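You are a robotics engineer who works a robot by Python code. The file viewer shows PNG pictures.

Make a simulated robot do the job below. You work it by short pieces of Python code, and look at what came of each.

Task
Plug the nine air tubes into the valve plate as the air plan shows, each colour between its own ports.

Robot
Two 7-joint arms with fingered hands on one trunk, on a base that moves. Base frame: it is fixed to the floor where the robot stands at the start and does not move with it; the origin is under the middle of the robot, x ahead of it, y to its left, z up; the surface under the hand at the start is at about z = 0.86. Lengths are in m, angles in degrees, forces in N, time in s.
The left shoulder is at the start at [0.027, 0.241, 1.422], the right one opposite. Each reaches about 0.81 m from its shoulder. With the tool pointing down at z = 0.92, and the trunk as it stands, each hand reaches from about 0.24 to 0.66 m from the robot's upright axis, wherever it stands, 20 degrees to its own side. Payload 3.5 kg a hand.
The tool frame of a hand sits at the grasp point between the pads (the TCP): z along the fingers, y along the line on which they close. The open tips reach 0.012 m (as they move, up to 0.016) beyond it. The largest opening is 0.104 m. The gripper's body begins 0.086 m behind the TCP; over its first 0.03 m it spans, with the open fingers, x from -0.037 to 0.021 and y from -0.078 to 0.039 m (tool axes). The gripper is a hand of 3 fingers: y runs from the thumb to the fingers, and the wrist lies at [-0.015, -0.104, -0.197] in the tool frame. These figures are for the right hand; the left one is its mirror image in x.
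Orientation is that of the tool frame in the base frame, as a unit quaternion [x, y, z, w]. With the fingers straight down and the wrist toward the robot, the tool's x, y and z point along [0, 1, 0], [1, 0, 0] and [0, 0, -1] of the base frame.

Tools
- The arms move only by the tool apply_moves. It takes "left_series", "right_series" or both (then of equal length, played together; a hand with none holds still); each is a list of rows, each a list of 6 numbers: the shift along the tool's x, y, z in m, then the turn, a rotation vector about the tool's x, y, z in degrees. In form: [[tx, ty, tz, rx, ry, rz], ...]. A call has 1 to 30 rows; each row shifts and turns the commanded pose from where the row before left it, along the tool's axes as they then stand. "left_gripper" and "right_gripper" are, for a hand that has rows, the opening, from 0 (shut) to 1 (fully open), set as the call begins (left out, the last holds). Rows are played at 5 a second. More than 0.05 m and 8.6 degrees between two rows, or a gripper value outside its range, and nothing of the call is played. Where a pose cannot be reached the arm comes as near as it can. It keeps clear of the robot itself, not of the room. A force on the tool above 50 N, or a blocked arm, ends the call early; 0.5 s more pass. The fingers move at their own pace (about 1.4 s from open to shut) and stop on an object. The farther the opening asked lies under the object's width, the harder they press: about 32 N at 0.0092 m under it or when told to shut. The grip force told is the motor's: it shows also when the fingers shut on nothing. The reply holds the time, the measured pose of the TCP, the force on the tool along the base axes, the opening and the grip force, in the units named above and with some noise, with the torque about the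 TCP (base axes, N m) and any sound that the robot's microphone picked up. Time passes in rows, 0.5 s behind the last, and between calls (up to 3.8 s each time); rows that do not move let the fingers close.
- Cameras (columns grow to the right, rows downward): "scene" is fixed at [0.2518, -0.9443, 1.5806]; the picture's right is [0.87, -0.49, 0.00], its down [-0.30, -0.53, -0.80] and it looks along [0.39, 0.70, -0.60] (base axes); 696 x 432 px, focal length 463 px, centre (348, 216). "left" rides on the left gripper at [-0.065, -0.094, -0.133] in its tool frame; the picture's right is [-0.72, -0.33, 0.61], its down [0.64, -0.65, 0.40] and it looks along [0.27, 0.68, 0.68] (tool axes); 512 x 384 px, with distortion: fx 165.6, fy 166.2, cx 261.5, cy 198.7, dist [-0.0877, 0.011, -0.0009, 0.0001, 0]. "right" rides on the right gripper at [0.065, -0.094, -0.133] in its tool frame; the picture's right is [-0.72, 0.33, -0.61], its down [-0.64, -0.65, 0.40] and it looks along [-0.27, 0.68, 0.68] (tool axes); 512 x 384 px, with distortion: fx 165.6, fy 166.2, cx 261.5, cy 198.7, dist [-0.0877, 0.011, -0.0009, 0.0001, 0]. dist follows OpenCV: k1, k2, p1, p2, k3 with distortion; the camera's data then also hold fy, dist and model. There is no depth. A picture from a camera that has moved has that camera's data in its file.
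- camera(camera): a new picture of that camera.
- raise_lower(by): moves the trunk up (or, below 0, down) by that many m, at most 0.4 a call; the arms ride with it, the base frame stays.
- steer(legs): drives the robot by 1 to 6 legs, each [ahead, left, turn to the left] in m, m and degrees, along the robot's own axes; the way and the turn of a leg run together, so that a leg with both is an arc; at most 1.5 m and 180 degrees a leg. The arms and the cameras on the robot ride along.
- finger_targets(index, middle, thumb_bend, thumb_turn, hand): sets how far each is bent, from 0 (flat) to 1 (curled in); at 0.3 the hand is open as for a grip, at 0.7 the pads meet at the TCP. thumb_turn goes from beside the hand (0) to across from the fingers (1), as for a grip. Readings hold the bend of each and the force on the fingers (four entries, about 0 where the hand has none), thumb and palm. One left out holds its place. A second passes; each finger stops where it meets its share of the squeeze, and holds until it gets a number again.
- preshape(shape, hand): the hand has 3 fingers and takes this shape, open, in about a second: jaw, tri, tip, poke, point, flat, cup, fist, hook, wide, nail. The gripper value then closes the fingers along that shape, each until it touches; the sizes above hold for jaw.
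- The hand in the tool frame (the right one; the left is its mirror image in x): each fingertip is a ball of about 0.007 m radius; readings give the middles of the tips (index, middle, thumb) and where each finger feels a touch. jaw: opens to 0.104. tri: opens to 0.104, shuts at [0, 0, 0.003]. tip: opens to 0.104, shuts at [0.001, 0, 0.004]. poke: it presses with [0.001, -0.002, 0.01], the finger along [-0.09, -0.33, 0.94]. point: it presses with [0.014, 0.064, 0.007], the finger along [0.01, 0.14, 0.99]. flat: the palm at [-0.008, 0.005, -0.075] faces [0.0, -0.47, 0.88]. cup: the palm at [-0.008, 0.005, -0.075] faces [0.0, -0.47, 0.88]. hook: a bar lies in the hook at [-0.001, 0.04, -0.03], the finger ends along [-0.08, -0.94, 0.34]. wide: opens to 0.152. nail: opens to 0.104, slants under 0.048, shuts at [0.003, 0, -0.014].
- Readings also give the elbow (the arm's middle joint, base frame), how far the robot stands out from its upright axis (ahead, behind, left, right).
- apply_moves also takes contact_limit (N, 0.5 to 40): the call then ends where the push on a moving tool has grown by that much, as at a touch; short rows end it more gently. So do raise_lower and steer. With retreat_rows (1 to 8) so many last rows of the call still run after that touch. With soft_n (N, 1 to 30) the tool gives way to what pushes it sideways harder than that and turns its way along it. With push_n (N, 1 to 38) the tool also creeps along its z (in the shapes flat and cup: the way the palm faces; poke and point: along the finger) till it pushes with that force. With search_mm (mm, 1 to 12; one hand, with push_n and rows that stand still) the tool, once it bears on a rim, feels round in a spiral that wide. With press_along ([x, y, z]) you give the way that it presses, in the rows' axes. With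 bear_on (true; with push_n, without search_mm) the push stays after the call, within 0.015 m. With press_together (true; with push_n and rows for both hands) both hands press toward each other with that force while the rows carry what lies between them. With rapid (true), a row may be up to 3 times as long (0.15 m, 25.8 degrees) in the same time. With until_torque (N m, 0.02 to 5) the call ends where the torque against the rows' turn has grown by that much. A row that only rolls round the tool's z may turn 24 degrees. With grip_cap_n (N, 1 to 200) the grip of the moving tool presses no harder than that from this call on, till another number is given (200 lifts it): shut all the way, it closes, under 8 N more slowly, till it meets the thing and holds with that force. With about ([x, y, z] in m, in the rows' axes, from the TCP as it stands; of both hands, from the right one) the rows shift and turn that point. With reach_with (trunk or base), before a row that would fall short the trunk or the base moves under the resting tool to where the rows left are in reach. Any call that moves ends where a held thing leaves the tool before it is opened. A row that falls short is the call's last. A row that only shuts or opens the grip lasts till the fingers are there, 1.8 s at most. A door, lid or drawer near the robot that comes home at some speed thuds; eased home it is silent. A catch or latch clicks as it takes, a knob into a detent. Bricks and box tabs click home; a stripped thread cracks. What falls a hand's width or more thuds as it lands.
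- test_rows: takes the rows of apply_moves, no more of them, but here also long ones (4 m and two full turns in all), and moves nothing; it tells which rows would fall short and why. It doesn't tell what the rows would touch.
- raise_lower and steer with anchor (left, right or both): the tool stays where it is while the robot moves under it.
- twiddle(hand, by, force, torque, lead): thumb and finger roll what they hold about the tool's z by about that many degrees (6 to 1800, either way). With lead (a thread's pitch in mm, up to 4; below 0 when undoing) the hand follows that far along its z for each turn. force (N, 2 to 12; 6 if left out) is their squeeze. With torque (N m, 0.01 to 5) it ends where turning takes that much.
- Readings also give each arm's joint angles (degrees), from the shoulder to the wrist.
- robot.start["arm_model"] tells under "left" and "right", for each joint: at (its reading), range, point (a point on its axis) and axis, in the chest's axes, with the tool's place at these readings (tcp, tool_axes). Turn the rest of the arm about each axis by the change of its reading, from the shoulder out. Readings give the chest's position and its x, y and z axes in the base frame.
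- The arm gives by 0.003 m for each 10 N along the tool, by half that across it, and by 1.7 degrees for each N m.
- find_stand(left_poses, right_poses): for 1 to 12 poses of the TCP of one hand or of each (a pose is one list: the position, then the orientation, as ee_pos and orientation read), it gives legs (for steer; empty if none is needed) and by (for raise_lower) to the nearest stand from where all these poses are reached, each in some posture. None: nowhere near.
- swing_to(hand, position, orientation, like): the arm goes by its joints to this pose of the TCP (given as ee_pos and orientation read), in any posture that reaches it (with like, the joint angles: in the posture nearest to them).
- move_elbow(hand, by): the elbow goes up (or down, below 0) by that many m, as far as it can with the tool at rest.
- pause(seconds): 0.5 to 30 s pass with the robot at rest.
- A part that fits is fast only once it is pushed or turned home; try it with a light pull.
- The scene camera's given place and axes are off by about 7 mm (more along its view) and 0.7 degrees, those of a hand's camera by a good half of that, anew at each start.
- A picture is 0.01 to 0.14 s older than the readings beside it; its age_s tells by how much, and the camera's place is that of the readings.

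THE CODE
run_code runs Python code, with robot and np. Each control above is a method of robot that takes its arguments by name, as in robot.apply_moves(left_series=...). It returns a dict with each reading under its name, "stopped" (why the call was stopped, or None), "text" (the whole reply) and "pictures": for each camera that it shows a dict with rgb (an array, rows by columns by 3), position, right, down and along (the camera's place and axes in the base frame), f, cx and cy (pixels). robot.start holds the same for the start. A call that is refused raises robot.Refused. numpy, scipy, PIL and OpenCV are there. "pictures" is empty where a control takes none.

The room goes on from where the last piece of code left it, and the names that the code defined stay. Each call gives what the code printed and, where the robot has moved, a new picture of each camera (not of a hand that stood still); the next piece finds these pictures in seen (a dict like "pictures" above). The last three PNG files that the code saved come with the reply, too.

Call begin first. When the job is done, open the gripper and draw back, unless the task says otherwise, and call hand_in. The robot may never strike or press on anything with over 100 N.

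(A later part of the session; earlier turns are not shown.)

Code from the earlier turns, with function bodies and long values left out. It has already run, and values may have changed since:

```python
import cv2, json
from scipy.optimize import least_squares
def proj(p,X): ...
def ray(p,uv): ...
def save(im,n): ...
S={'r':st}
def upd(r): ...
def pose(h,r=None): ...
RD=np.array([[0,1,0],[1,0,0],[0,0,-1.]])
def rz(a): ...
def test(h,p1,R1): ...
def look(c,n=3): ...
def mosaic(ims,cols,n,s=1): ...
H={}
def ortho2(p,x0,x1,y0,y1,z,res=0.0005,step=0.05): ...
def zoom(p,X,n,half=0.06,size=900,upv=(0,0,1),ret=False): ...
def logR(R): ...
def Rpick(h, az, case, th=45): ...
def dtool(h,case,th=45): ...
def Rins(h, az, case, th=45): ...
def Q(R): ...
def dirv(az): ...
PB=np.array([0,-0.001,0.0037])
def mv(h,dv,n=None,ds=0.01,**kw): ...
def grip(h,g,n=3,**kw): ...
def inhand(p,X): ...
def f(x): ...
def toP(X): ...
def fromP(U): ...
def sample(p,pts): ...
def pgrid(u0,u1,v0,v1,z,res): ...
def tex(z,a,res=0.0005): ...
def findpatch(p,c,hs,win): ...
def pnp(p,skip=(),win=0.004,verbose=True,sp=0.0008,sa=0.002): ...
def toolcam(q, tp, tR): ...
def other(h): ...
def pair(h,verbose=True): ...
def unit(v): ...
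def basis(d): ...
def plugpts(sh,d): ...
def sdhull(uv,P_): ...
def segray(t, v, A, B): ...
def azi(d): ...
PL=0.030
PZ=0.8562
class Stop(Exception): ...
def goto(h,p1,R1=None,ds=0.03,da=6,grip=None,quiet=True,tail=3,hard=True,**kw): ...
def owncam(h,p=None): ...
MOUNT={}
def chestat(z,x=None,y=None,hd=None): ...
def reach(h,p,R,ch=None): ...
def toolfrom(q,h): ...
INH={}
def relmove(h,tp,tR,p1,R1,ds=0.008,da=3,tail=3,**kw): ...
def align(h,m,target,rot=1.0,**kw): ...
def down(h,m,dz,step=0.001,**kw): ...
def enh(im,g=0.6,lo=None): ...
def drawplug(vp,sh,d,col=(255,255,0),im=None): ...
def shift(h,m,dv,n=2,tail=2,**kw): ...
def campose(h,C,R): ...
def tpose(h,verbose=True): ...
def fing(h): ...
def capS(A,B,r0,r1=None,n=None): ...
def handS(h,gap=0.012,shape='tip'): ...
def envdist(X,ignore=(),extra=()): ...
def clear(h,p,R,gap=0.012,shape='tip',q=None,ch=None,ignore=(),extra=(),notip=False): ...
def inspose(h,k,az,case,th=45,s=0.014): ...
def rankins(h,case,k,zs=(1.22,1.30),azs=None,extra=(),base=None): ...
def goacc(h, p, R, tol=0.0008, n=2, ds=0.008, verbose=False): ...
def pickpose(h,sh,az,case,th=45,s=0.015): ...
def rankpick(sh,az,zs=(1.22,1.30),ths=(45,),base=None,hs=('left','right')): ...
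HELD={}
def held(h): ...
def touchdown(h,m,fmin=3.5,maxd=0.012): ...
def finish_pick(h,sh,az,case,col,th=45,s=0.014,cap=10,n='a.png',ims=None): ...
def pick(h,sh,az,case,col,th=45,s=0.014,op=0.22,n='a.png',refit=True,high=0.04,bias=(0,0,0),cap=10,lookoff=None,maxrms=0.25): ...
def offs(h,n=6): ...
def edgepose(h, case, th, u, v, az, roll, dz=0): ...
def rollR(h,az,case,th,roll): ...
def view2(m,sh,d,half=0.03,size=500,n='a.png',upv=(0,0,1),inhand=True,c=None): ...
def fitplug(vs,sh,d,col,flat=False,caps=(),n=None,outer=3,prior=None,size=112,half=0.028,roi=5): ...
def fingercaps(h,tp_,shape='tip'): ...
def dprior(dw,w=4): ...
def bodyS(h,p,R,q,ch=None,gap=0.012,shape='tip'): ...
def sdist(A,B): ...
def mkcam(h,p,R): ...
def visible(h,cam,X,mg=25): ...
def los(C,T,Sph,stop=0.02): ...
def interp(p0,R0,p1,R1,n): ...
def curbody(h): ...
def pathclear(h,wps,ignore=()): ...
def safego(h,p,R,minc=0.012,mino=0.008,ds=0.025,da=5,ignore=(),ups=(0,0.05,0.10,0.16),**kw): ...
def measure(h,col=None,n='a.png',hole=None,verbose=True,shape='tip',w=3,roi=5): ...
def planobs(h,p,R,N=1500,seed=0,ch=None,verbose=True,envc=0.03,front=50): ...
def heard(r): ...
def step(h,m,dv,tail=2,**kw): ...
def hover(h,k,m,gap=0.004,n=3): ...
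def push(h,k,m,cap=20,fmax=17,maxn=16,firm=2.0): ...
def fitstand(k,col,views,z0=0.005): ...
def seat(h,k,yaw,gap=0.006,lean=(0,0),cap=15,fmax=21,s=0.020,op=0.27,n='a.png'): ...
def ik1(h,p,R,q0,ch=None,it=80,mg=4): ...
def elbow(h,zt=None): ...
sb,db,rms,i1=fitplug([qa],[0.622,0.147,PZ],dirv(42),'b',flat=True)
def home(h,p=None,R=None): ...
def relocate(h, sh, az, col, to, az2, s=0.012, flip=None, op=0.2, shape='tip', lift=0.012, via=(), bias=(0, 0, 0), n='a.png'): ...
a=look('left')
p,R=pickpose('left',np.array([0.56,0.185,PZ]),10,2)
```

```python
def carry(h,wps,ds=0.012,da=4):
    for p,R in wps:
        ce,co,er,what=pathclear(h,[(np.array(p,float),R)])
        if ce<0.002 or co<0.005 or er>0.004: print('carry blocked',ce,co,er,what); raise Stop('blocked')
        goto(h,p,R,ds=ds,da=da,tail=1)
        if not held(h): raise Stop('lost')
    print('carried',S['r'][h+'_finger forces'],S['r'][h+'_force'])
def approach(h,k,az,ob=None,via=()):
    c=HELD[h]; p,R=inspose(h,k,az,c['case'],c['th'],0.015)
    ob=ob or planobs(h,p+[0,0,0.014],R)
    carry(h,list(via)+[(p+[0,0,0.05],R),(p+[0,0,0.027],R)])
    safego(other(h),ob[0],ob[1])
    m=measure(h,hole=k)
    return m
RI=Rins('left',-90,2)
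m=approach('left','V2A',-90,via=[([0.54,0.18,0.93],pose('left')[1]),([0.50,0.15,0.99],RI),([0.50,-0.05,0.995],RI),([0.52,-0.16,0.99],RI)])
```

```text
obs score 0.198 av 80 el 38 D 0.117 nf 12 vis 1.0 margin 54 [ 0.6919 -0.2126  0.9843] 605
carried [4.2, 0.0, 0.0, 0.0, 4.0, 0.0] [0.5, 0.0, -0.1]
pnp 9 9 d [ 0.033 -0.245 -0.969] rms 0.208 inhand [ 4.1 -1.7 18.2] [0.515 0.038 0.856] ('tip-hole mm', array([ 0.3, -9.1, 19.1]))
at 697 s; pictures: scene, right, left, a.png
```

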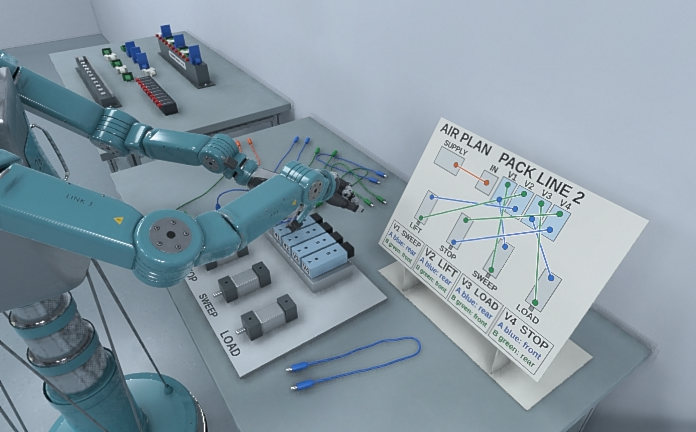

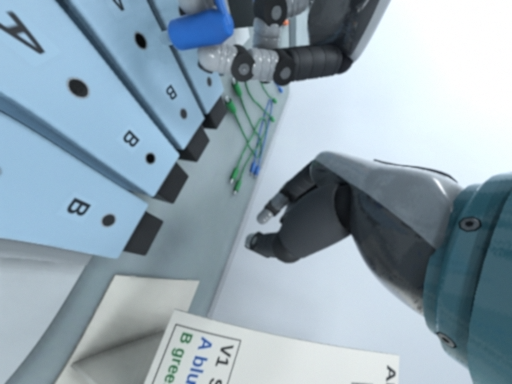

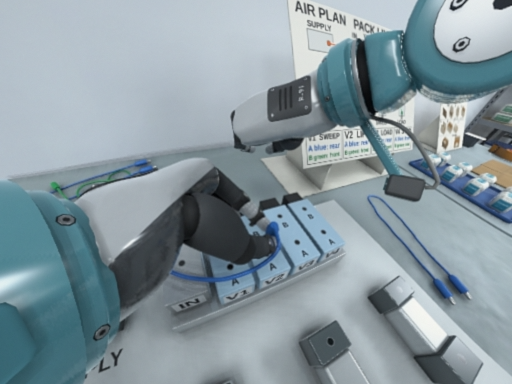

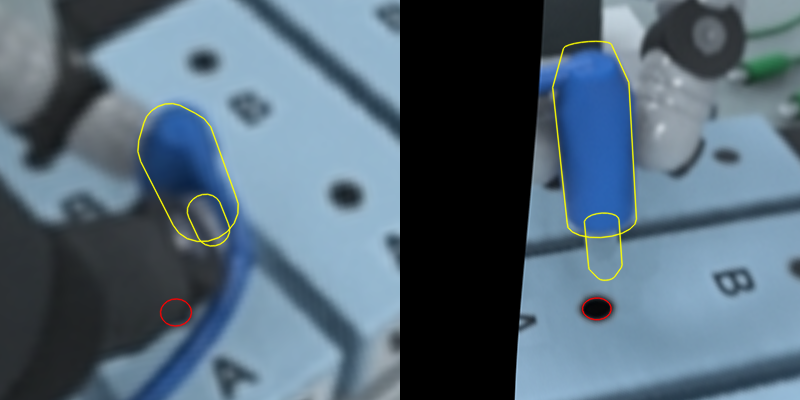

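```python
def colmask(rgb,col):
    f=rgb.astype(np.float32)+4; R_,G_,B_=f[...,0],f[...,1],f[...,2]; s=R_+G_+B_
    if col=='b': v=(2*B_-R_-G_)/s; lo,hi=0.20,0.52
    if col=='g': v=(2*G_-R_-B_)/s; lo,hi=0.06,0.45
    if col=='o': v=(2*R_-G_-B_)/s; lo,hi=-0.02,0.55
    return np.clip((v-lo)/(hi-lo),0,1)
def fitplug(vs,sh,d,col,flat=False,caps=(),n=None,outer=3,prior=None,size=112,half=0.028,roi=5,thin=True):
    sh=np.array(sh,float); d=unit(d)
    jj,ii=np.meshgrid(np.arange(size),np.arange(size)); PP=np.stack([jj.ravel(),ii.ravel()],1).astype(float); mm=size/(2*half)/1000
    def upfor(q,cen,d):
        v=unit(cen-q['position'])
        return (0,0,1) if flat and abs(v[2])<0.97 else (-d if abs(v@d)<0.97 else basis(d)[0])
    ker=cv2.getStructuringElement(cv2.MORPH_ELLIPSE,(15,15))
    for it in range(outer):
        data=[]
        for q in vs:
            cen=sh-0.014*d
            vp=zoom(q,cen,None,half,size,upv=upfor(q,cen,d))
            M=colmask(vp['rgb'],col).ravel()
            sd=sdhull(proj(vp,plugpts(sh,d)),PP)/mm
            t,v=ray(vp,PP)
            W=(np.abs(sd)<(roi if it==0 else 3)).astype(float)
            ins=(sd<-1.5)&(M>0.3)
            top=np.percentile(M[ins],50) if ins.sum()>20 else 1
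            M=np.clip(M/top,0,1)
            bw=(M>0.4).reshape(size,size).astype(np.uint8)
            big=cv2.dilate(cv2.morphologyEx(bw,cv2.MORPH_OPEN,ker),np.ones((5,5),np.uint8))
            tub=cv2.dilate(bw&(1-big),np.ones((7,7),np.uint8)).ravel()>0
            if thin: W[tub&(sd>-0.5)]=0
            else:
                dd,_=segray(t,v,sh-(PL+0.001)*d,sh-0.05*d); W[(dd<0.0045)&(sd>-1)]=0
            occ=np.zeros(len(PP),bool)
            _,dp=segray(t,v,sh,sh-PL*d)
            for A,B,r in caps:
                dd,dep=segray(t,v,A,B); occ|=(dd<r+0.0012)&(dep<dp+0.004)
            if (t-sh)@d>0:
                dd,_=segray(t,v,sh,sh+0.009*d); occ|=dd<0.0045
            W[vp['rgb'].reshape(-1,3).sum(1)==0]=0
            D=np.linalg.norm(cen-vp['position']); sig=0.45*D/q['f']*1000+0.1
            k=W>0; data.append((vp,PP[k],M[k],occ[k],sig))
        a,b=basis(d)
        def par(x):
            if flat: return sh+np.r_[x[:2],0]*1e-3,rz(x[2])@d
            d2=unit(d+np.radians(x[3])*a+np.radians(x[4])*b); return sh-0.014*d+x[:3]*1e-3+0.014*d2,d2
        def f(x):
            s2,d2=par(x); pts=plugpts(s2,d2); r=[]
            for vp,P_,M,oc,sig in data:
                sd=sdhull(proj(vp,pts),P_)/mm
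                e=1/(1+np.exp(np.clip(sd/sig,-30,30)))-M
                r.append(np.where(oc,np.minimum(e,0)+0.04*np.maximum(e,0),e))
            r.append(x*0.01)
            if prior is not None: r.append(prior(s2,d2))
            return np.concatenate(r)
        s=least_squares(f,np.zeros(3 if flat else 5),jac=lambda x:np.stack([(f(x+0.05*e)-f(x-0.05*e))/0.1 for e in np.eye(len(x))],1),loss='soft_l1',f_scale=0.3,max_nfev=20)
        sh,d=par(s.x)
    rms=float(np.sqrt(np.mean(s.fun**2)))
    ims=[drawplug(zoom(q,sh-0.012*d,None,0.032,400,upv=upfor(q,sh,d)),sh,d) for q in vs]
    if n: mosaic(ims,min(len(ims),4),n)
    return sh,d,rms,ims
d0=dtool('left',2); INH['left']=(PB+0.016*d0+0.0015*np.array([-.707,0,.707]),d0)
m=measure('left',hole='V2A')
mosaic([zoom(q,m['sh']+[0,0,0.008],None,0.03,500)['rgb'] for q in(m['qa'],m['qb'])],2,'b.png')
```

```text
pnp 9 9 d [ 0.055 -0.06  -0.997] rms 0.147 inhand [ 8.2 -1.1 16.9] [0.665 0.06  0.744] ('tip-hole mm', array([ 1.1, -3.3, 16.9]))
at 697 s; pictures: a.png, b.png
```

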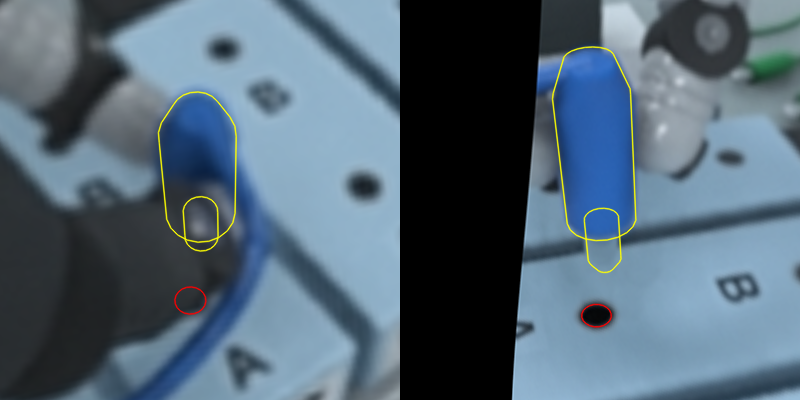

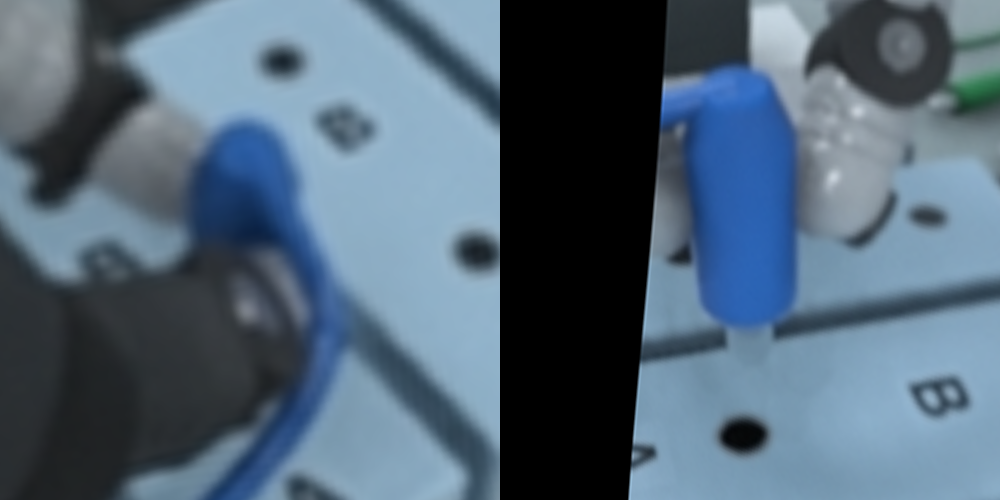

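```python
def start(h,k,m,fmax=5.5,cap=10,maxn=12):
    e=m['tip']-H[k]; r=step(h,m,[-0.6*e[0],-0.6*e[1],-0.0015],grip_cap_n=cap); hist=[]
    for i in range(maxn):
        F=np.array(r[h+'_force']); ff=r[h+'_finger forces']
        hist.append('F%s ff%.0f/%.0f'%(np.round(F,1).tolist(),ff[0],ff[4]))
        if heard(r): print(heard(r)); break
        if r['stopped'] or F[2]>fmax or not held(h): break
        r=step(h,m,[0,0,-0.0015 if F[2]>1.5 else -0.002])
    print(' | '.join(hist),r['stopped'])
    return measure(h,hole=k,w=6)
m=hover('left','V2A',m); mosaic(m['ims'],2,'b.png')
m=start('left','V2A',m)
```

```text
pnp 9 9 d [ 0.    0.02 -1.  ] rms 0.161 inhand [ 7.7 -1.4 16.2] [0.682 0.052 0.73 ] ('tip-hole mm', array([ 0.3, -0.3,  3.9]))
F[-1.0, -0.3, -0.2] ff6/6 | F[-0.2, -0.2, -0.2] ff6/6 | F[0.4, 0.4, 2.5] ff7/7 | F[0.5, -0.3, 3.9] ff6/6 | F[0.2, 0.6, 5.3] ff7/8 | F[1.1, -0.1, 7.4] ff6/8 None
pnp 9 8 d [-0.135  0.223 -0.965] rms 0.147 inhand [ 5.9 -2.8 16. ] [ 0.817 -0.088  0.57 ] ('tip-hole mm', array([-1.7,  0.7, -0.5]))
at 704 s; pictures: scene, left, b.png, a.png
```

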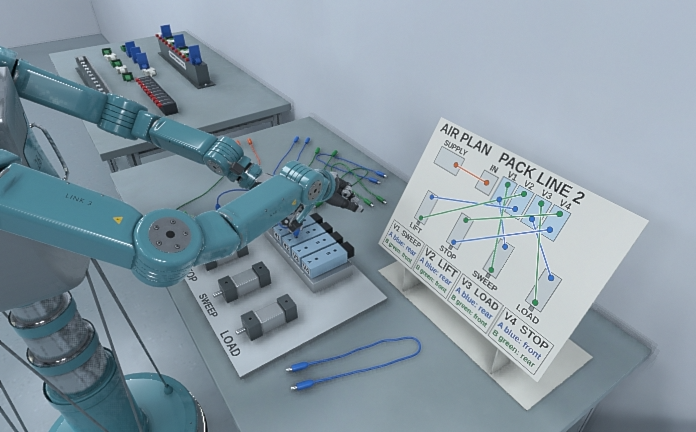

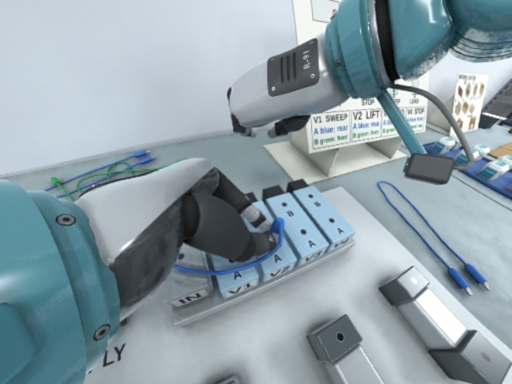

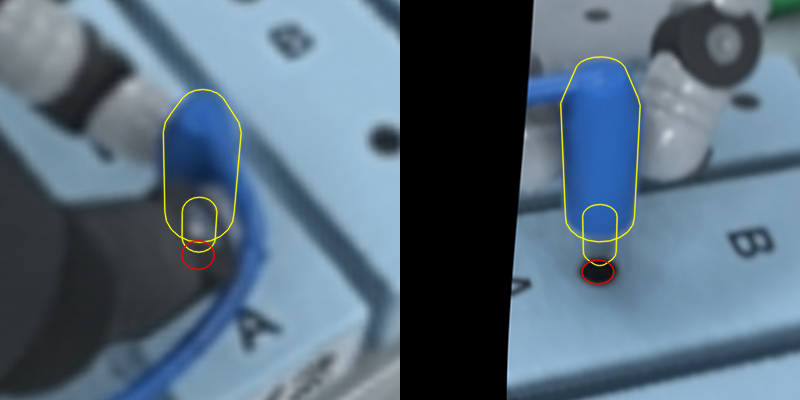

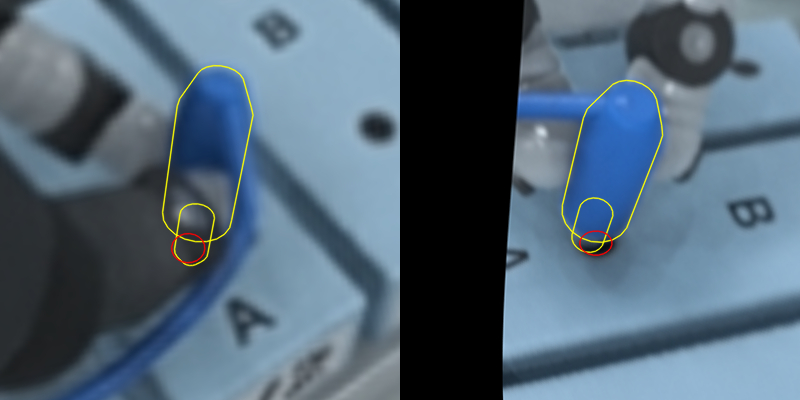

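```python
print(fing('left'))
shift('left',m,[-0.0018,0.0045,0.001],n=4)
m=measure('left',hole='V2A',w=3)
mosaic([enh(zoom(q,H['V2A']+[0,0,0.008],None,0.025,500)['rgb'],0.8) for q in(m['qa'],m['qb'])],2,'b.png')
```

```text
tips=[[-0.0012, 0.0078, 0.0048], [0.0075, -0.0027, -0.0543], [-0.0014, -0.0109, 0.0043]] ff=[6.4, 0.0, 0.1, 0.1, 7.7, 0.0] g=5.1 w=0.0001 F=[1.1, -0.1, 7.4]
shift stopped in row 4 (left hand): the held thing left the tool; the commanded pose is now the measured one [0.5525, -0.1683, 0.9424] tips=[[-0.0026, 0.0002, 0.0034], [0.0084, -0.0023, -0.0542], [-0.001, -0.0091, 0.003]] ff=[0.0, 0.0, 0.0, 0.1, 0.0, 0.1] g=9.7 w=0.0001 F=[-0.1, -1.0, -0.3] ['heard: thud']
pnp 11 8 d [-0.08   0.294 -0.952] rms 0.018 inhand [428.9  25.1   7.8] [ 0.857 -0.033  0.515] ('tip-hole mm', array([  10.7,  324.8, -281.2]))
at 708 s; pictures: scene, left, a.png, b.png
```

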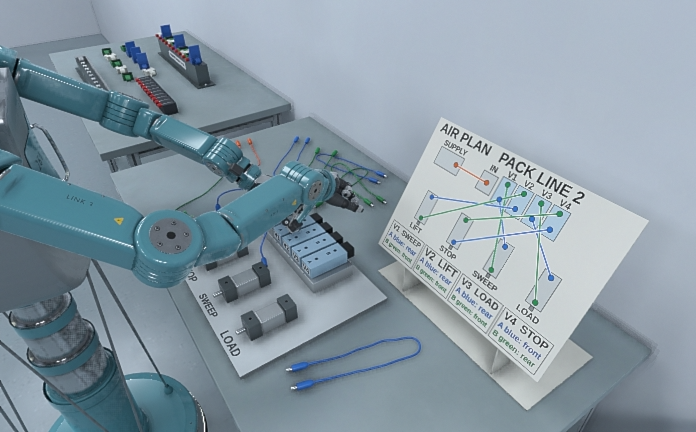

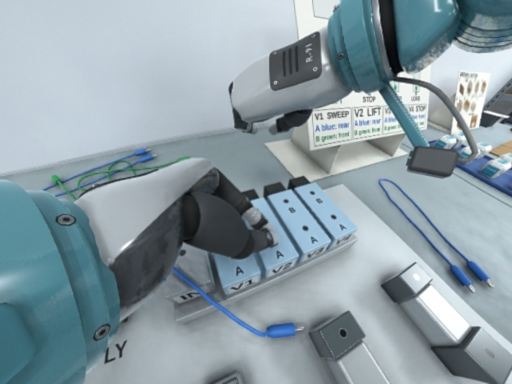

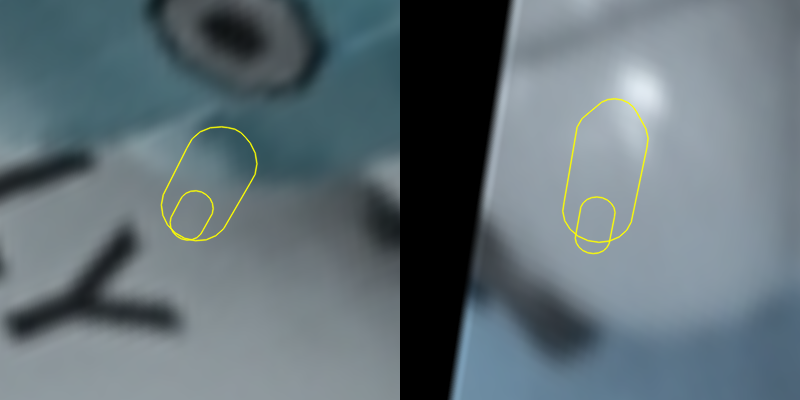

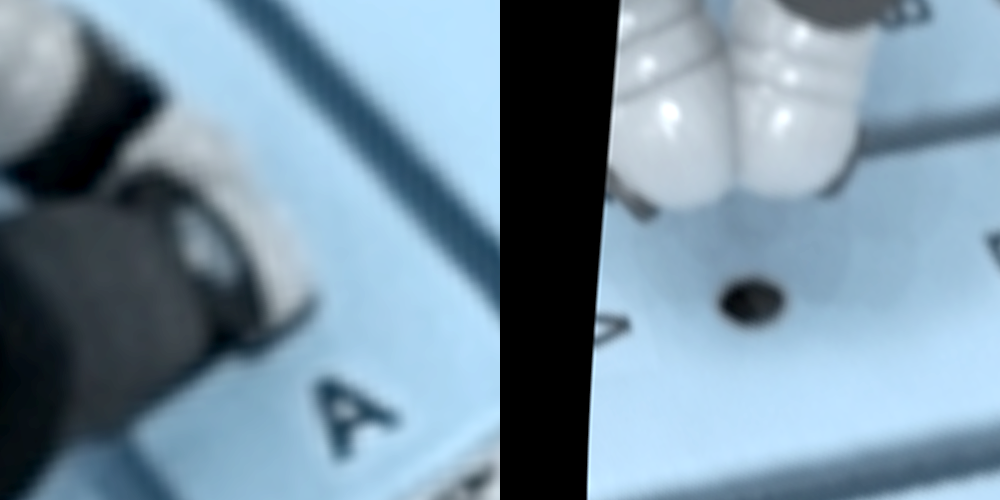

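```python
grip('left',0.3,grip_cap_n=200)
safego('left',[0.50,0.02,1.06],Rins('left',-90,2),minc=0.004)
safego('right',[0.50,-0.20,1.06],Rins('right',90,2))
elbow('left');elbow('right')
upd(robot.preshape(shape='tri',hand='left')); grip('left',0.30); grip('right',0.115)
RG=Rins('right',90,2); RRc=Rins('left',-90,2); dW=-RG[:,0]
pG=np.array([0.50,-0.10,1.04]); shW=pG+RG@(PB+[0,0,0.002])+0.005*dW
pRc=shW-0.0245*dW
print(dW,RRc[:,2],sdist(bodyS('right',pG,RG,None),bodyS('left',pRc,RRc,None,shape='tri')),sdist(bodyS('right',pG,RG,None),bodyS('left',pRc,RRc,None,gap=0.03,shape='tri')))
goto('right',pG,RG)
goto('left',pRc-0.04*dW,RRc)
print(test('left',pRc,RRc))
r=goto('left',pRc,RRc,ds=0.005,hard=False,quiet=False); print(fing('left'),fing('right'))
a=look('left'); b=look('right'); qa,_=pnp(a); qb,_=pnp(b)
mosaic([drawplug(zoom(q,shW-0.012*dW,None,0.045,500),shW,dW) for q in(qa,qb)],2,'a.png')
```

```text
[-0.     -0.7071 -0.7071] [ 0.     -0.7071 -0.7071] 0.0011493283447427984 0.002182181258172023
every row is in reach
left fingertips at the last pose, as now bent (base frame): [[0.522, -0.089, 1.05], [0.521, -0.076, 1.038], [0.475, -0.082, 1.046]]
goto left p=[ 0.4997 -0.0808  1.0482] F=[0.6, -1.2, -0.9] w=0.0322 g=0.0 q=[60.1, 21.8, -72.7, 102.0, 28.6, -51.9, 97.6] stop=None err 2.2mm 0.1deg
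tips=[[-0.0078, 0.0224, 0.004], [0.0091, 0.0224, 0.004], [-0.0006, -0.0244, 0.0029]] ff=[0.1, 0.0, 0.0, 0.1, 0.0, 0.0] g=0.0 w=0.0322 F=[0.6, -1.2, -0.9] tips=[[0.0013, 0.0117, 0.0046], [-0.0091, -0.0052, -0.0467], [-0.0007, -0.0135, 0.0029]] ff=[0.0, 0.0, 0.0, 0.1, 0.0, 0.0] g=0.1 w=0.0117 F=[-0.4, 0.3, 0.1]
pnp left 13/13 res 0.08 tcp shift mm [1.37 0.78 1.22] rot [ 0.03 -0.08  0.03]
pnp right 9/10 res 0.09 tcp shift mm [-0.01  1.21 -0.2 ] rot [ 0.07 -0.05  0.09]
at 730 s; pictures: scene, right, left, a.png
```

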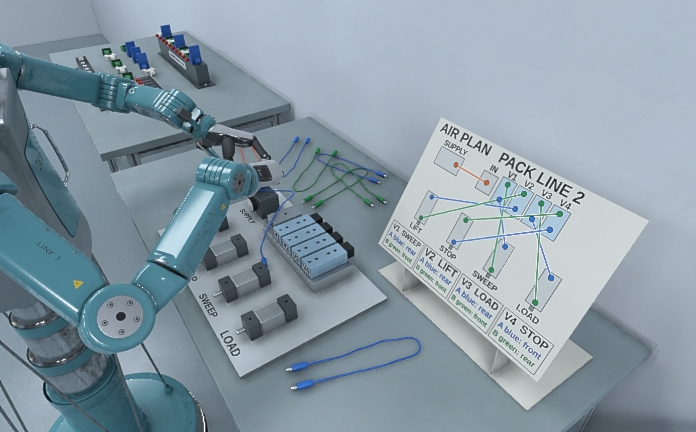

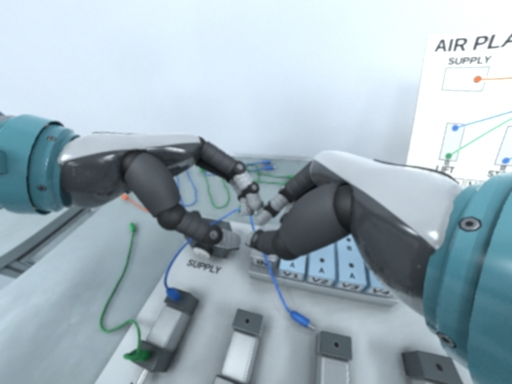

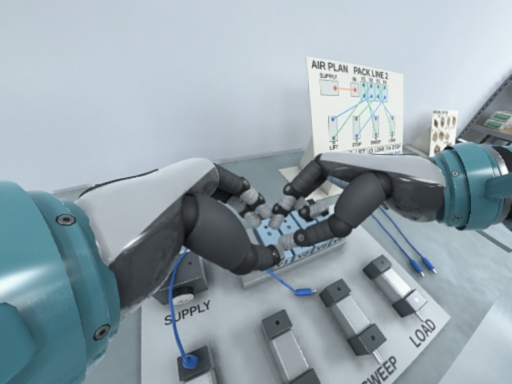

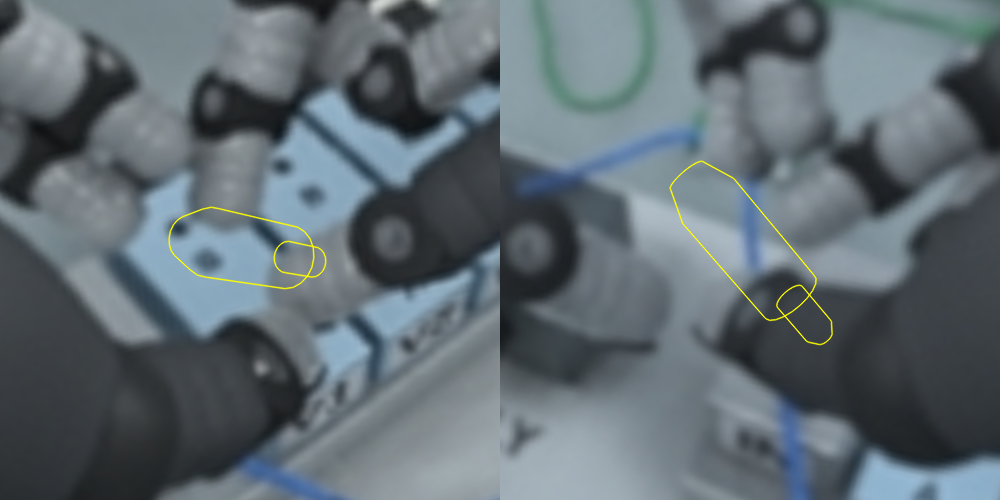

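```python
goto('left',pRc-0.05*dW,RRc); goto('left',[0.50,0.14,1.08],RRc)
safego('right',[0.54,-0.22,0.99],RD)
b=look('right'); qb,_=pnp(b); a=look('left'); qa,_=pnp(a)
save(ortho2(qb,0.40,0.66,-0.26,0.12,0.866,0.0004,0.02),'a.png')
zoom(qa,[0.53,0.0,0.92],'b.png',0.15,800);
```

```text
pnp right 19/19 res 0.07 tcp shift mm [-1.62 -0.28  0.99] rot [ 0.04  0.02 -0.03]
pnp left 30/30 res 0.07 tcp shift mm [-0.21 -1.34  0.7 ] rot [-0.06 -0.03  0.03]
at 735 s; pictures: scene, right, left, a.png, b.png
```

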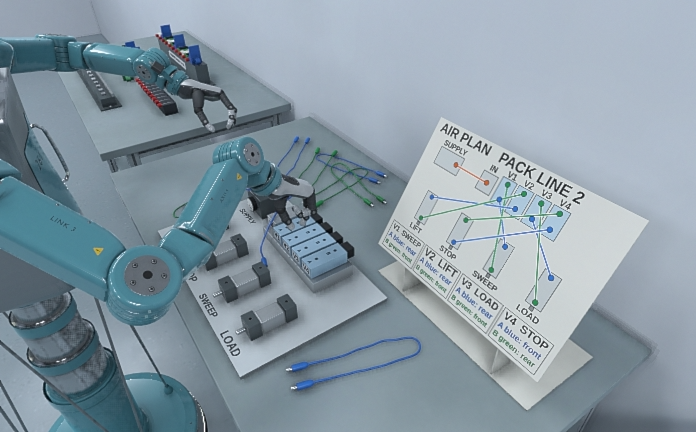

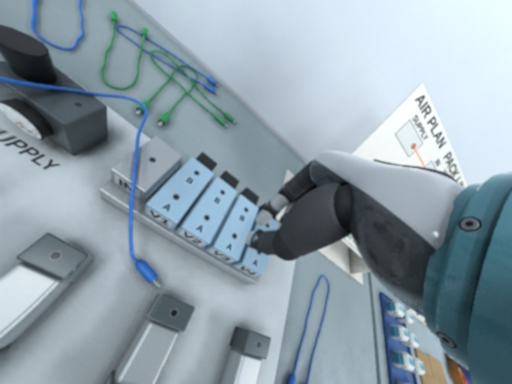

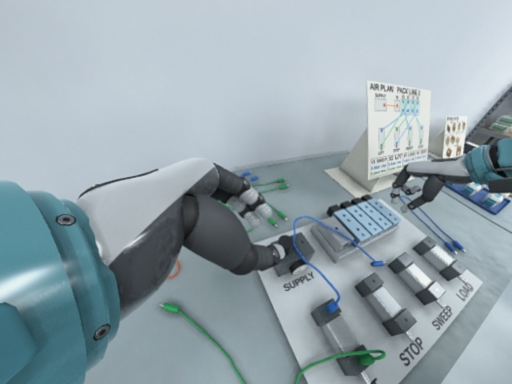

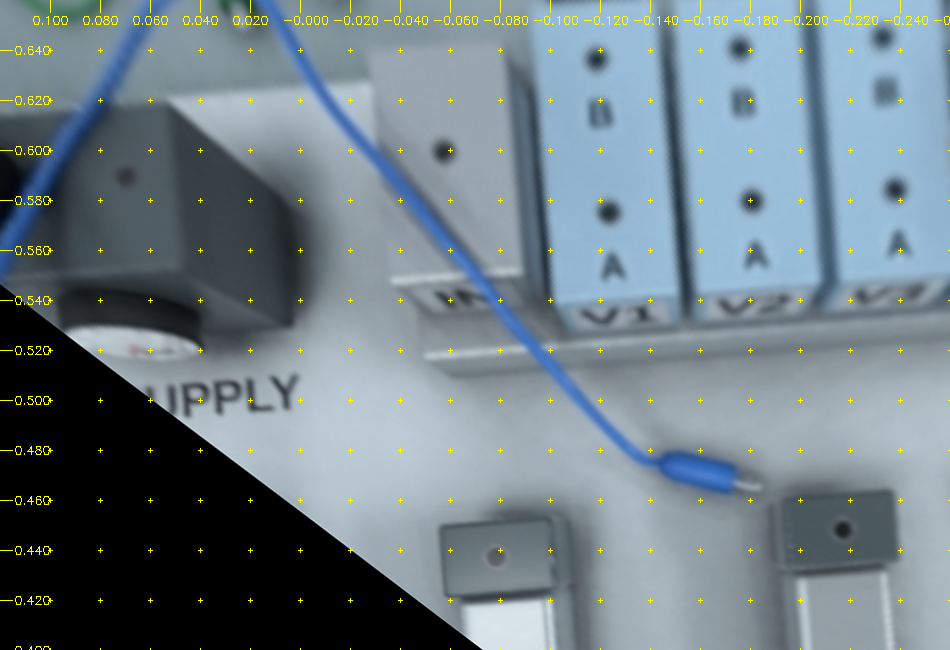

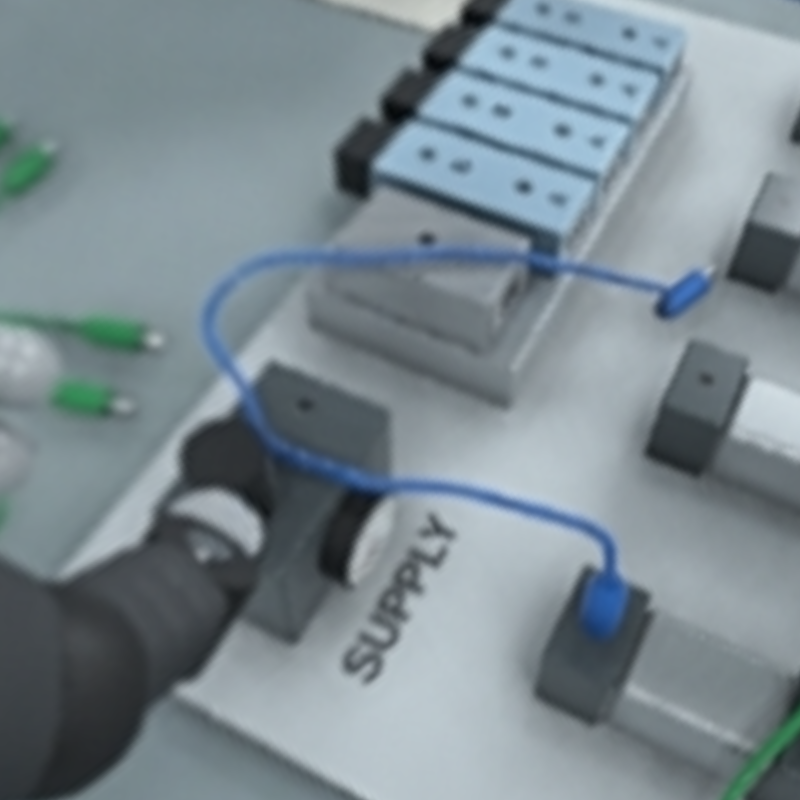

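```python
def gpose(h,sh,az,flip=False,s=0.0055,th=0):
    case=1 if flip else 2
    R=Rpick(h,az,case,th); return np.r_[sh[:2],sh[2]+0.0025]-s*dirv(az)-R@PB,R
def gpick(h,sh,az,col,flip=False,s=0.0055,op=0.2,bias=(0,0,0),th=0,n='a.png',cap=7,minc=0.008,refit=False):
    sh=np.array(sh,float); case=1 if flip else 2
    p,R=gpose(h,sh+bias,az,flip,s,th)
    if S['r'][h+'_shape']!='tip': upd(robot.preshape(shape='tip',hand=h))
    grip(h,op,grip_cap_n=200); ims=[]
    if refit:
        off=0.035*R[:,1]+0.035*np.sign(MOUNT[h][0][0])*-R[:,0]*np.array([1,1,0])
        safego(h,p+off+[0,0,0.035],R,minc=minc)
        m=tpose(h); s2,d2,rms,ims=fitplug([m['qa']],sh,dirv(az),col,flat=True,roi=7); print('refit',s2,round(azi(d2),1),'rms %.2f'%rms)
        if rms>0.25 or np.linalg.norm(s2-sh)>0.02: mosaic(ims,1,n); raise Stop('bad fit')
        sh,az=s2,azi(d2); p,R=gpose(h,sh+bias,az,flip,s,th)
        relmove(h,m['tp'],m['tR'],p+[0,0,0.035],R,ds=0.012)
    else: safego(h,p+[0,0,0.04],R,minc=minc)
    m=tpose(h); relmove(h,m['tp'],m['tR'],p+[0,0,0.014],R)
    m=tpose(h,False); relmove(h,m['tp'],m['tR'],p+[0,0,0.005],R,tail=2,ds=0.004)
    ok=touchdown(h,m,maxd=0.014); m=tpose(h,False); print('touch',ok,np.round((m['tp']-p)*1e3,1),S['r'][h+'_finger forces'])
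    ims.append(drawplug(zoom(m['qa'],p,None,0.035,400),sh,dirv(az))); mosaic(ims,3,n)
    if m['tp'][2]-p[2]>0.0035 or not ok: raise Stop('stopped high')
    grip(h,0.0,8,grip_cap_n=5); mv(h,[0,0,0.018],ds=0.004); grip(h,0.0,2,grip_cap_n=cap); print(fing(h))
    d=dtool(h,case,th); nrm=np.array([-d[2],0,d[0]])*np.sign(d[0])
    INH[h]=(PB+s*d+0.0022*nrm,d); HELD[h]=dict(case=case,th=th,col=col)
    ims.append(drawplug(zoom(owncam(h),PB-0.008*d,None,0.03,400,upv=(0,0,-1)),*INH[h])); mosaic(ims,3,n)
    if not held(h): raise Stop('not held')
    offs(h,3)
sb,db,rms,i1=fitplug([qb],[0.469,-0.174,0.8662],dirv(-100),'b',flat=True); print(sb,azi(db),rms)
p,R=gpose('right',sb,azi(db)); print(clear('right',p,R,gap=0.021,ignore=('plate',)),reach('right',p,R))
gpick('right',sb,azi(db),'b')
```

```text
[ 0.4679 -0.173   0.8662] -104.37739702927168 0.13156492268394956
(4.6, 'f', 'cyl') 33
pnp right 13/14 res 0.10 tcp shift mm [-0.79 -0.41 -1.03] rot [ 0.09  0.06 -0.01]
touch True [-0.4 -0.  -0.9] [1.8, 0.0, 0.1, 0.0, 2.3, 0.2]
tips=[[0.0013, 0.0099, 0.0041], [-0.0094, -0.0017, -0.0583], [0.0003, -0.0127, 0.004]] ff=[7.2, 0.0, 0.0, 0.0, 6.4, 0.1] g=6.5 w=0.0044 F=[1.0, -0.8, -0.6]
contact offset mm (index,thumb) [0.9 2.3] plug offset ~3.1 gap 22.6 Tn [5.  6.3] Cn [4.1 4. ] Ty [ 6.2 -5.9] [7.4, 0.1, 0.1, 0.0, 6.6, 0.0]
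at 748 s; pictures: scene, right, a.png
```

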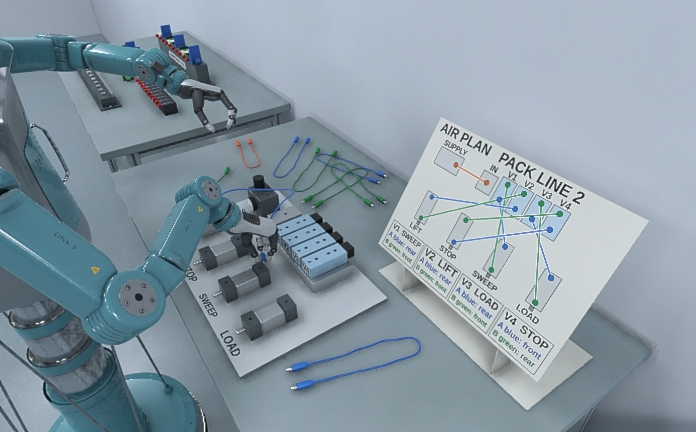

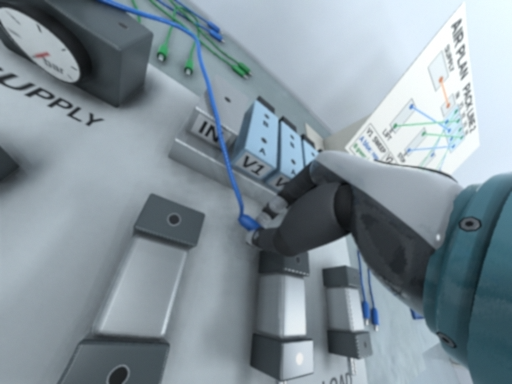

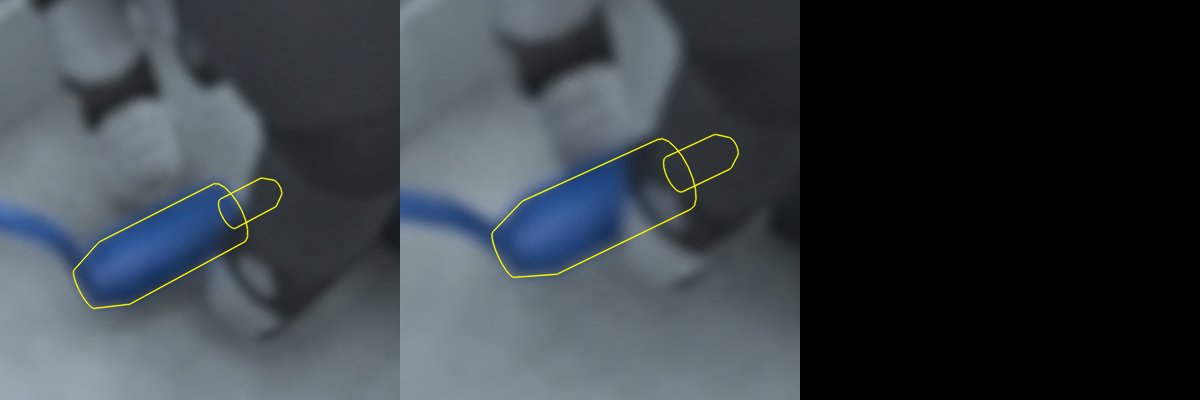

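```python
def recvpose(sh,d,Rref,sR=0.0205,y0=0.0005,x0=0.0):
    z=unit(d); y=unit(Rref[:,1]-(Rref[:,1]@z)*z); R=np.stack([np.cross(y,z),y,z],1)
    return sh-(sR+0.0038)*z-y0*y-x0*R[:,0],R
def measure2(g,n='a.png',w=4,roi=5):
    h=other(g); col=HELD[g]['col']
    qa,_=pnp(look(g),verbose=False); qb,_=pnp(look(h),verbose=False)
    tp,tR=toolfrom(qa,g); rp,rR=toolfrom(qb,h)
    caps=[(tp+tR@A,tp+tR@B,r) for A,B,r in fingercaps(g,S['r'][g+'_fingertips'])]+[(rp+rR@A,rp+rR@B,r) for A,B,r in fingercaps(h,S['r'][h+'_fingertips'],'tri')]
    s0,d0_=INH[g]; sw,dw=tp+tR@s0,tR@d0_
    pin=tp+tR@(np.mean(np.array(S['r'][g+'_fingertips'])[[0,2]],0)); y=tR[:,1]
    def pr(s,d):
        a=s+((pin-s)@d)*d
        return np.r_[np.repeat((d-dw)*w,9),np.repeat((a-pin+0.0005*y)@y*250,9)]
    sh,d,rms,_=fitplug([qa,qb],sw,dw,col,caps=caps,prior=pr,roi=roi)
    INH[g]=(tR.T@(sh-tp),tR.T@d)
    c=sh-0.0205*d
    print('pnp',qa['npnp'],qb['npnp'],'rms %.2f'%rms,'giver frame',np.round(INH[g][0]*1e3,1),np.round(INH[g][1],3),'| grip point in receiver frame',np.round(rR.T@(c-rp)*1e3,1),np.round(rR.T@d,3))
    ims=[drawplug(zoom(q,sh-0.014*d,None,0.04,400),sh,d) for q in(qa,qb)]
    if n: mosaic(ims,2,n)
    return dict(sh=sh,d=d,tp=rp,tR=rR,gp=tp,gR=tR,qa=qa,qb=qb,rms=rms,ims=ims)
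def present(g,pG,yaw=0,via=(),back=0.035,op=0.36):
    h=other(g); sg=1 if g=='right' else -1
    RG=rz(yaw)@Rins(g,90*sg,2); RR_=rz(yaw)@Rins(h,-90*sg,2); pG=np.array(pG,float)
    if S['r'][h+'_shape']!='tri': upd(robot.preshape(shape='tri',hand=h))
    grip(h,op,grip_cap_n=200)
    carry(g,list(via)+[(pG,RG)])
    p,R=recvpose(pG+RG@INH[g][0],RG@INH[g][1],RR_)
    safego(h,p-0.07*R[:,2]+[0,0,0.01],R)
    goto(h,p-back*R[:,2],R,ds=0.01)
    return measure2(g)
p0,R0=pose('right')
m=present('right',[0.485,-0.16,1.0],via=[(p0+[0.003,0,0.06],R0)])
```

```text
carried [7.2, 0.1, 0.0, 0.0, 6.4, 0.1] [0.3, 0.0, 0.1]
pnp 8 13 rms 0.19 giver frame [-5.2  3.4  8.3] [-0.987  0.147  0.073] | grip point in receiver frame [ 2.6 -0.5 41.1] [0.085 0.15  0.985]
at 758 s; pictures: scene, right, left, a.png
```

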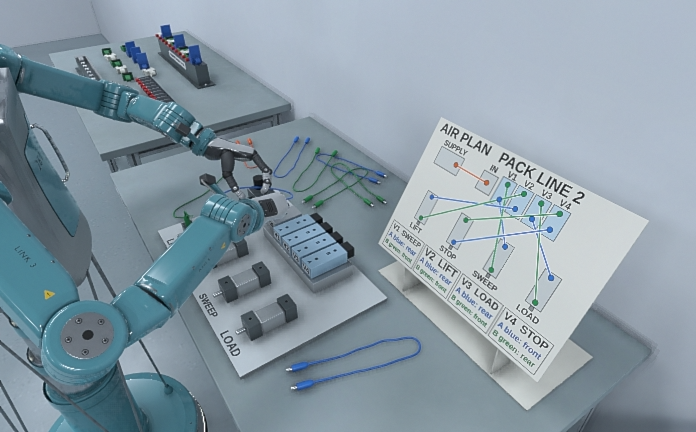

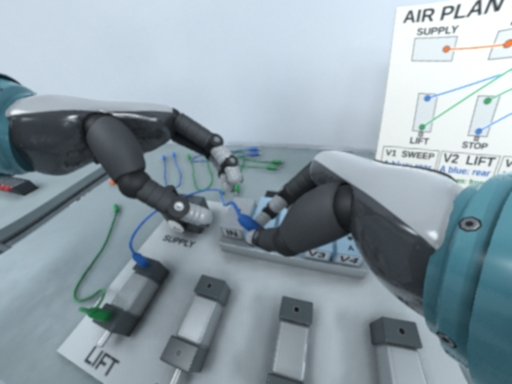

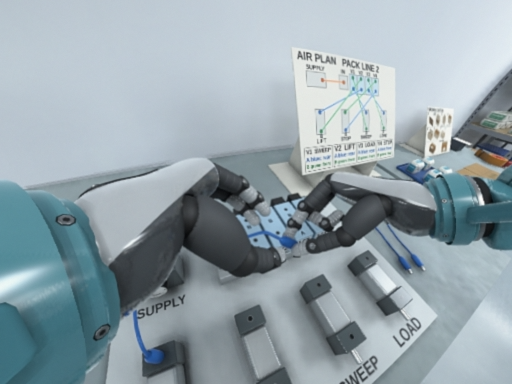

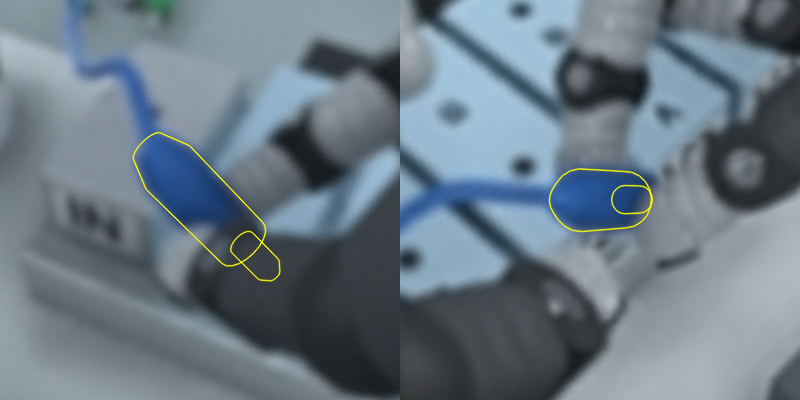

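```python
def measure2(g,n='a.png',w=5,roi=5):
    h=other(g); col=HELD[g]['col']
    qa,_=pnp(look(g),verbose=False); qb,_=pnp(look(h),verbose=False)
    tp,tR=toolfrom(qa,g); rp,rR=toolfrom(qb,h)
    caps=[(tp+tR@A,tp+tR@B,r) for A,B,r in fingercaps(g,S['r'][g+'_fingertips'])]+[(rp+rR@A,rp+rR@B,r) for A,B,r in fingercaps(h,S['r'][h+'_fingertips'],'tri')]
    s0,d0_=INH[g]; sw,dw=tp+tR@s0,tR@d0_; dn=tR@dtool(g,HELD[g]['case'],HELD[g]['th'])
    pin=tp+tR@(np.mean(np.array(S['r'][g+'_fingertips'])[[0,2]],0)); y=tR[:,1]
    def pr(s,d):
        a=s+((pin-s)@d)*d
        return np.r_[np.repeat((d-dn)*w*0.3,25),np.repeat((d@y)*8,25),np.repeat((a-pin-0.0007*y)@y*400,25)]
    sh,d,rms,_=fitplug([qa,qb],sw,dw,col,caps=caps,prior=pr,roi=roi)
    INH[g]=(tR.T@(sh-tp),tR.T@d)
    c=sh-0.0205*d
    print('pnp',qa['npnp'],qb['npnp'],'rms %.2f'%rms,'giver frame',np.round(INH[g][0]*1e3,1),np.round(INH[g][1],3),'| grip point in receiver frame',np.round(rR.T@(c-rp)*1e3,1),np.round(rR.T@d,3))
    ims=[drawplug(zoom(q,sh-0.014*d,None,0.04,400),sh,d) for q in(qa,qb)]
    if n: mosaic(ims,2,n)
    return dict(sh=sh,d=d,tp=rp,tR=rR,gp=tp,gR=tR,qa=qa,qb=qb,rms=rms,ims=ims)
d_=dtool('right',2,0); INH['right']=(PB+0.0055*d_+[0,0,0.0025],d_)
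m=measure2('right',n='b.png')
p,R=recvpose(m['sh'],m['d'],m['tR']); relmove('left',m['tp'],m['tR'],p-0.008*R[:,2],R,ds=0.005)
m=measure2('right'); print(fing('left'),fing('right'))
```

```text
pnp 8 13 rms 0.18 giver frame [-5.3  0.1  6.6] [-1.     0.009  0.022] | grip point in receiver frame [ 2. -1. 41.] [0.035 0.013 0.999]
pnp 8 9 rms 0.18 giver frame [-5.8  0.2  7. ] [-1.     0.007  0.027] | grip point in receiver frame [ 0.9  0.8 12. ] [0.004 0.004 1.   ]
tips=[[-0.0075, 0.0263, 0.0041], [0.0094, 0.0254, 0.0032], [-0.0002, -0.0264, 0.0027]] ff=[0.0, 0.0, 0.0, 0.1, 0.1, 0.0] g=0.1 w=0.0372 F=[-0.4, -0.2, -0.7] tips=[[0.0013, 0.0099, 0.0041], [-0.0083, -0.0027, -0.0578], [0.0003, -0.0127, 0.004]] ff=[7.3, 0.0, 0.1, 0.0, 6.5, 0.1] g=6.9 w=0.0035 F=[-0.5, 0.3, -0.3]
at 760 s; pictures: scene, left, b.png, a.png
```

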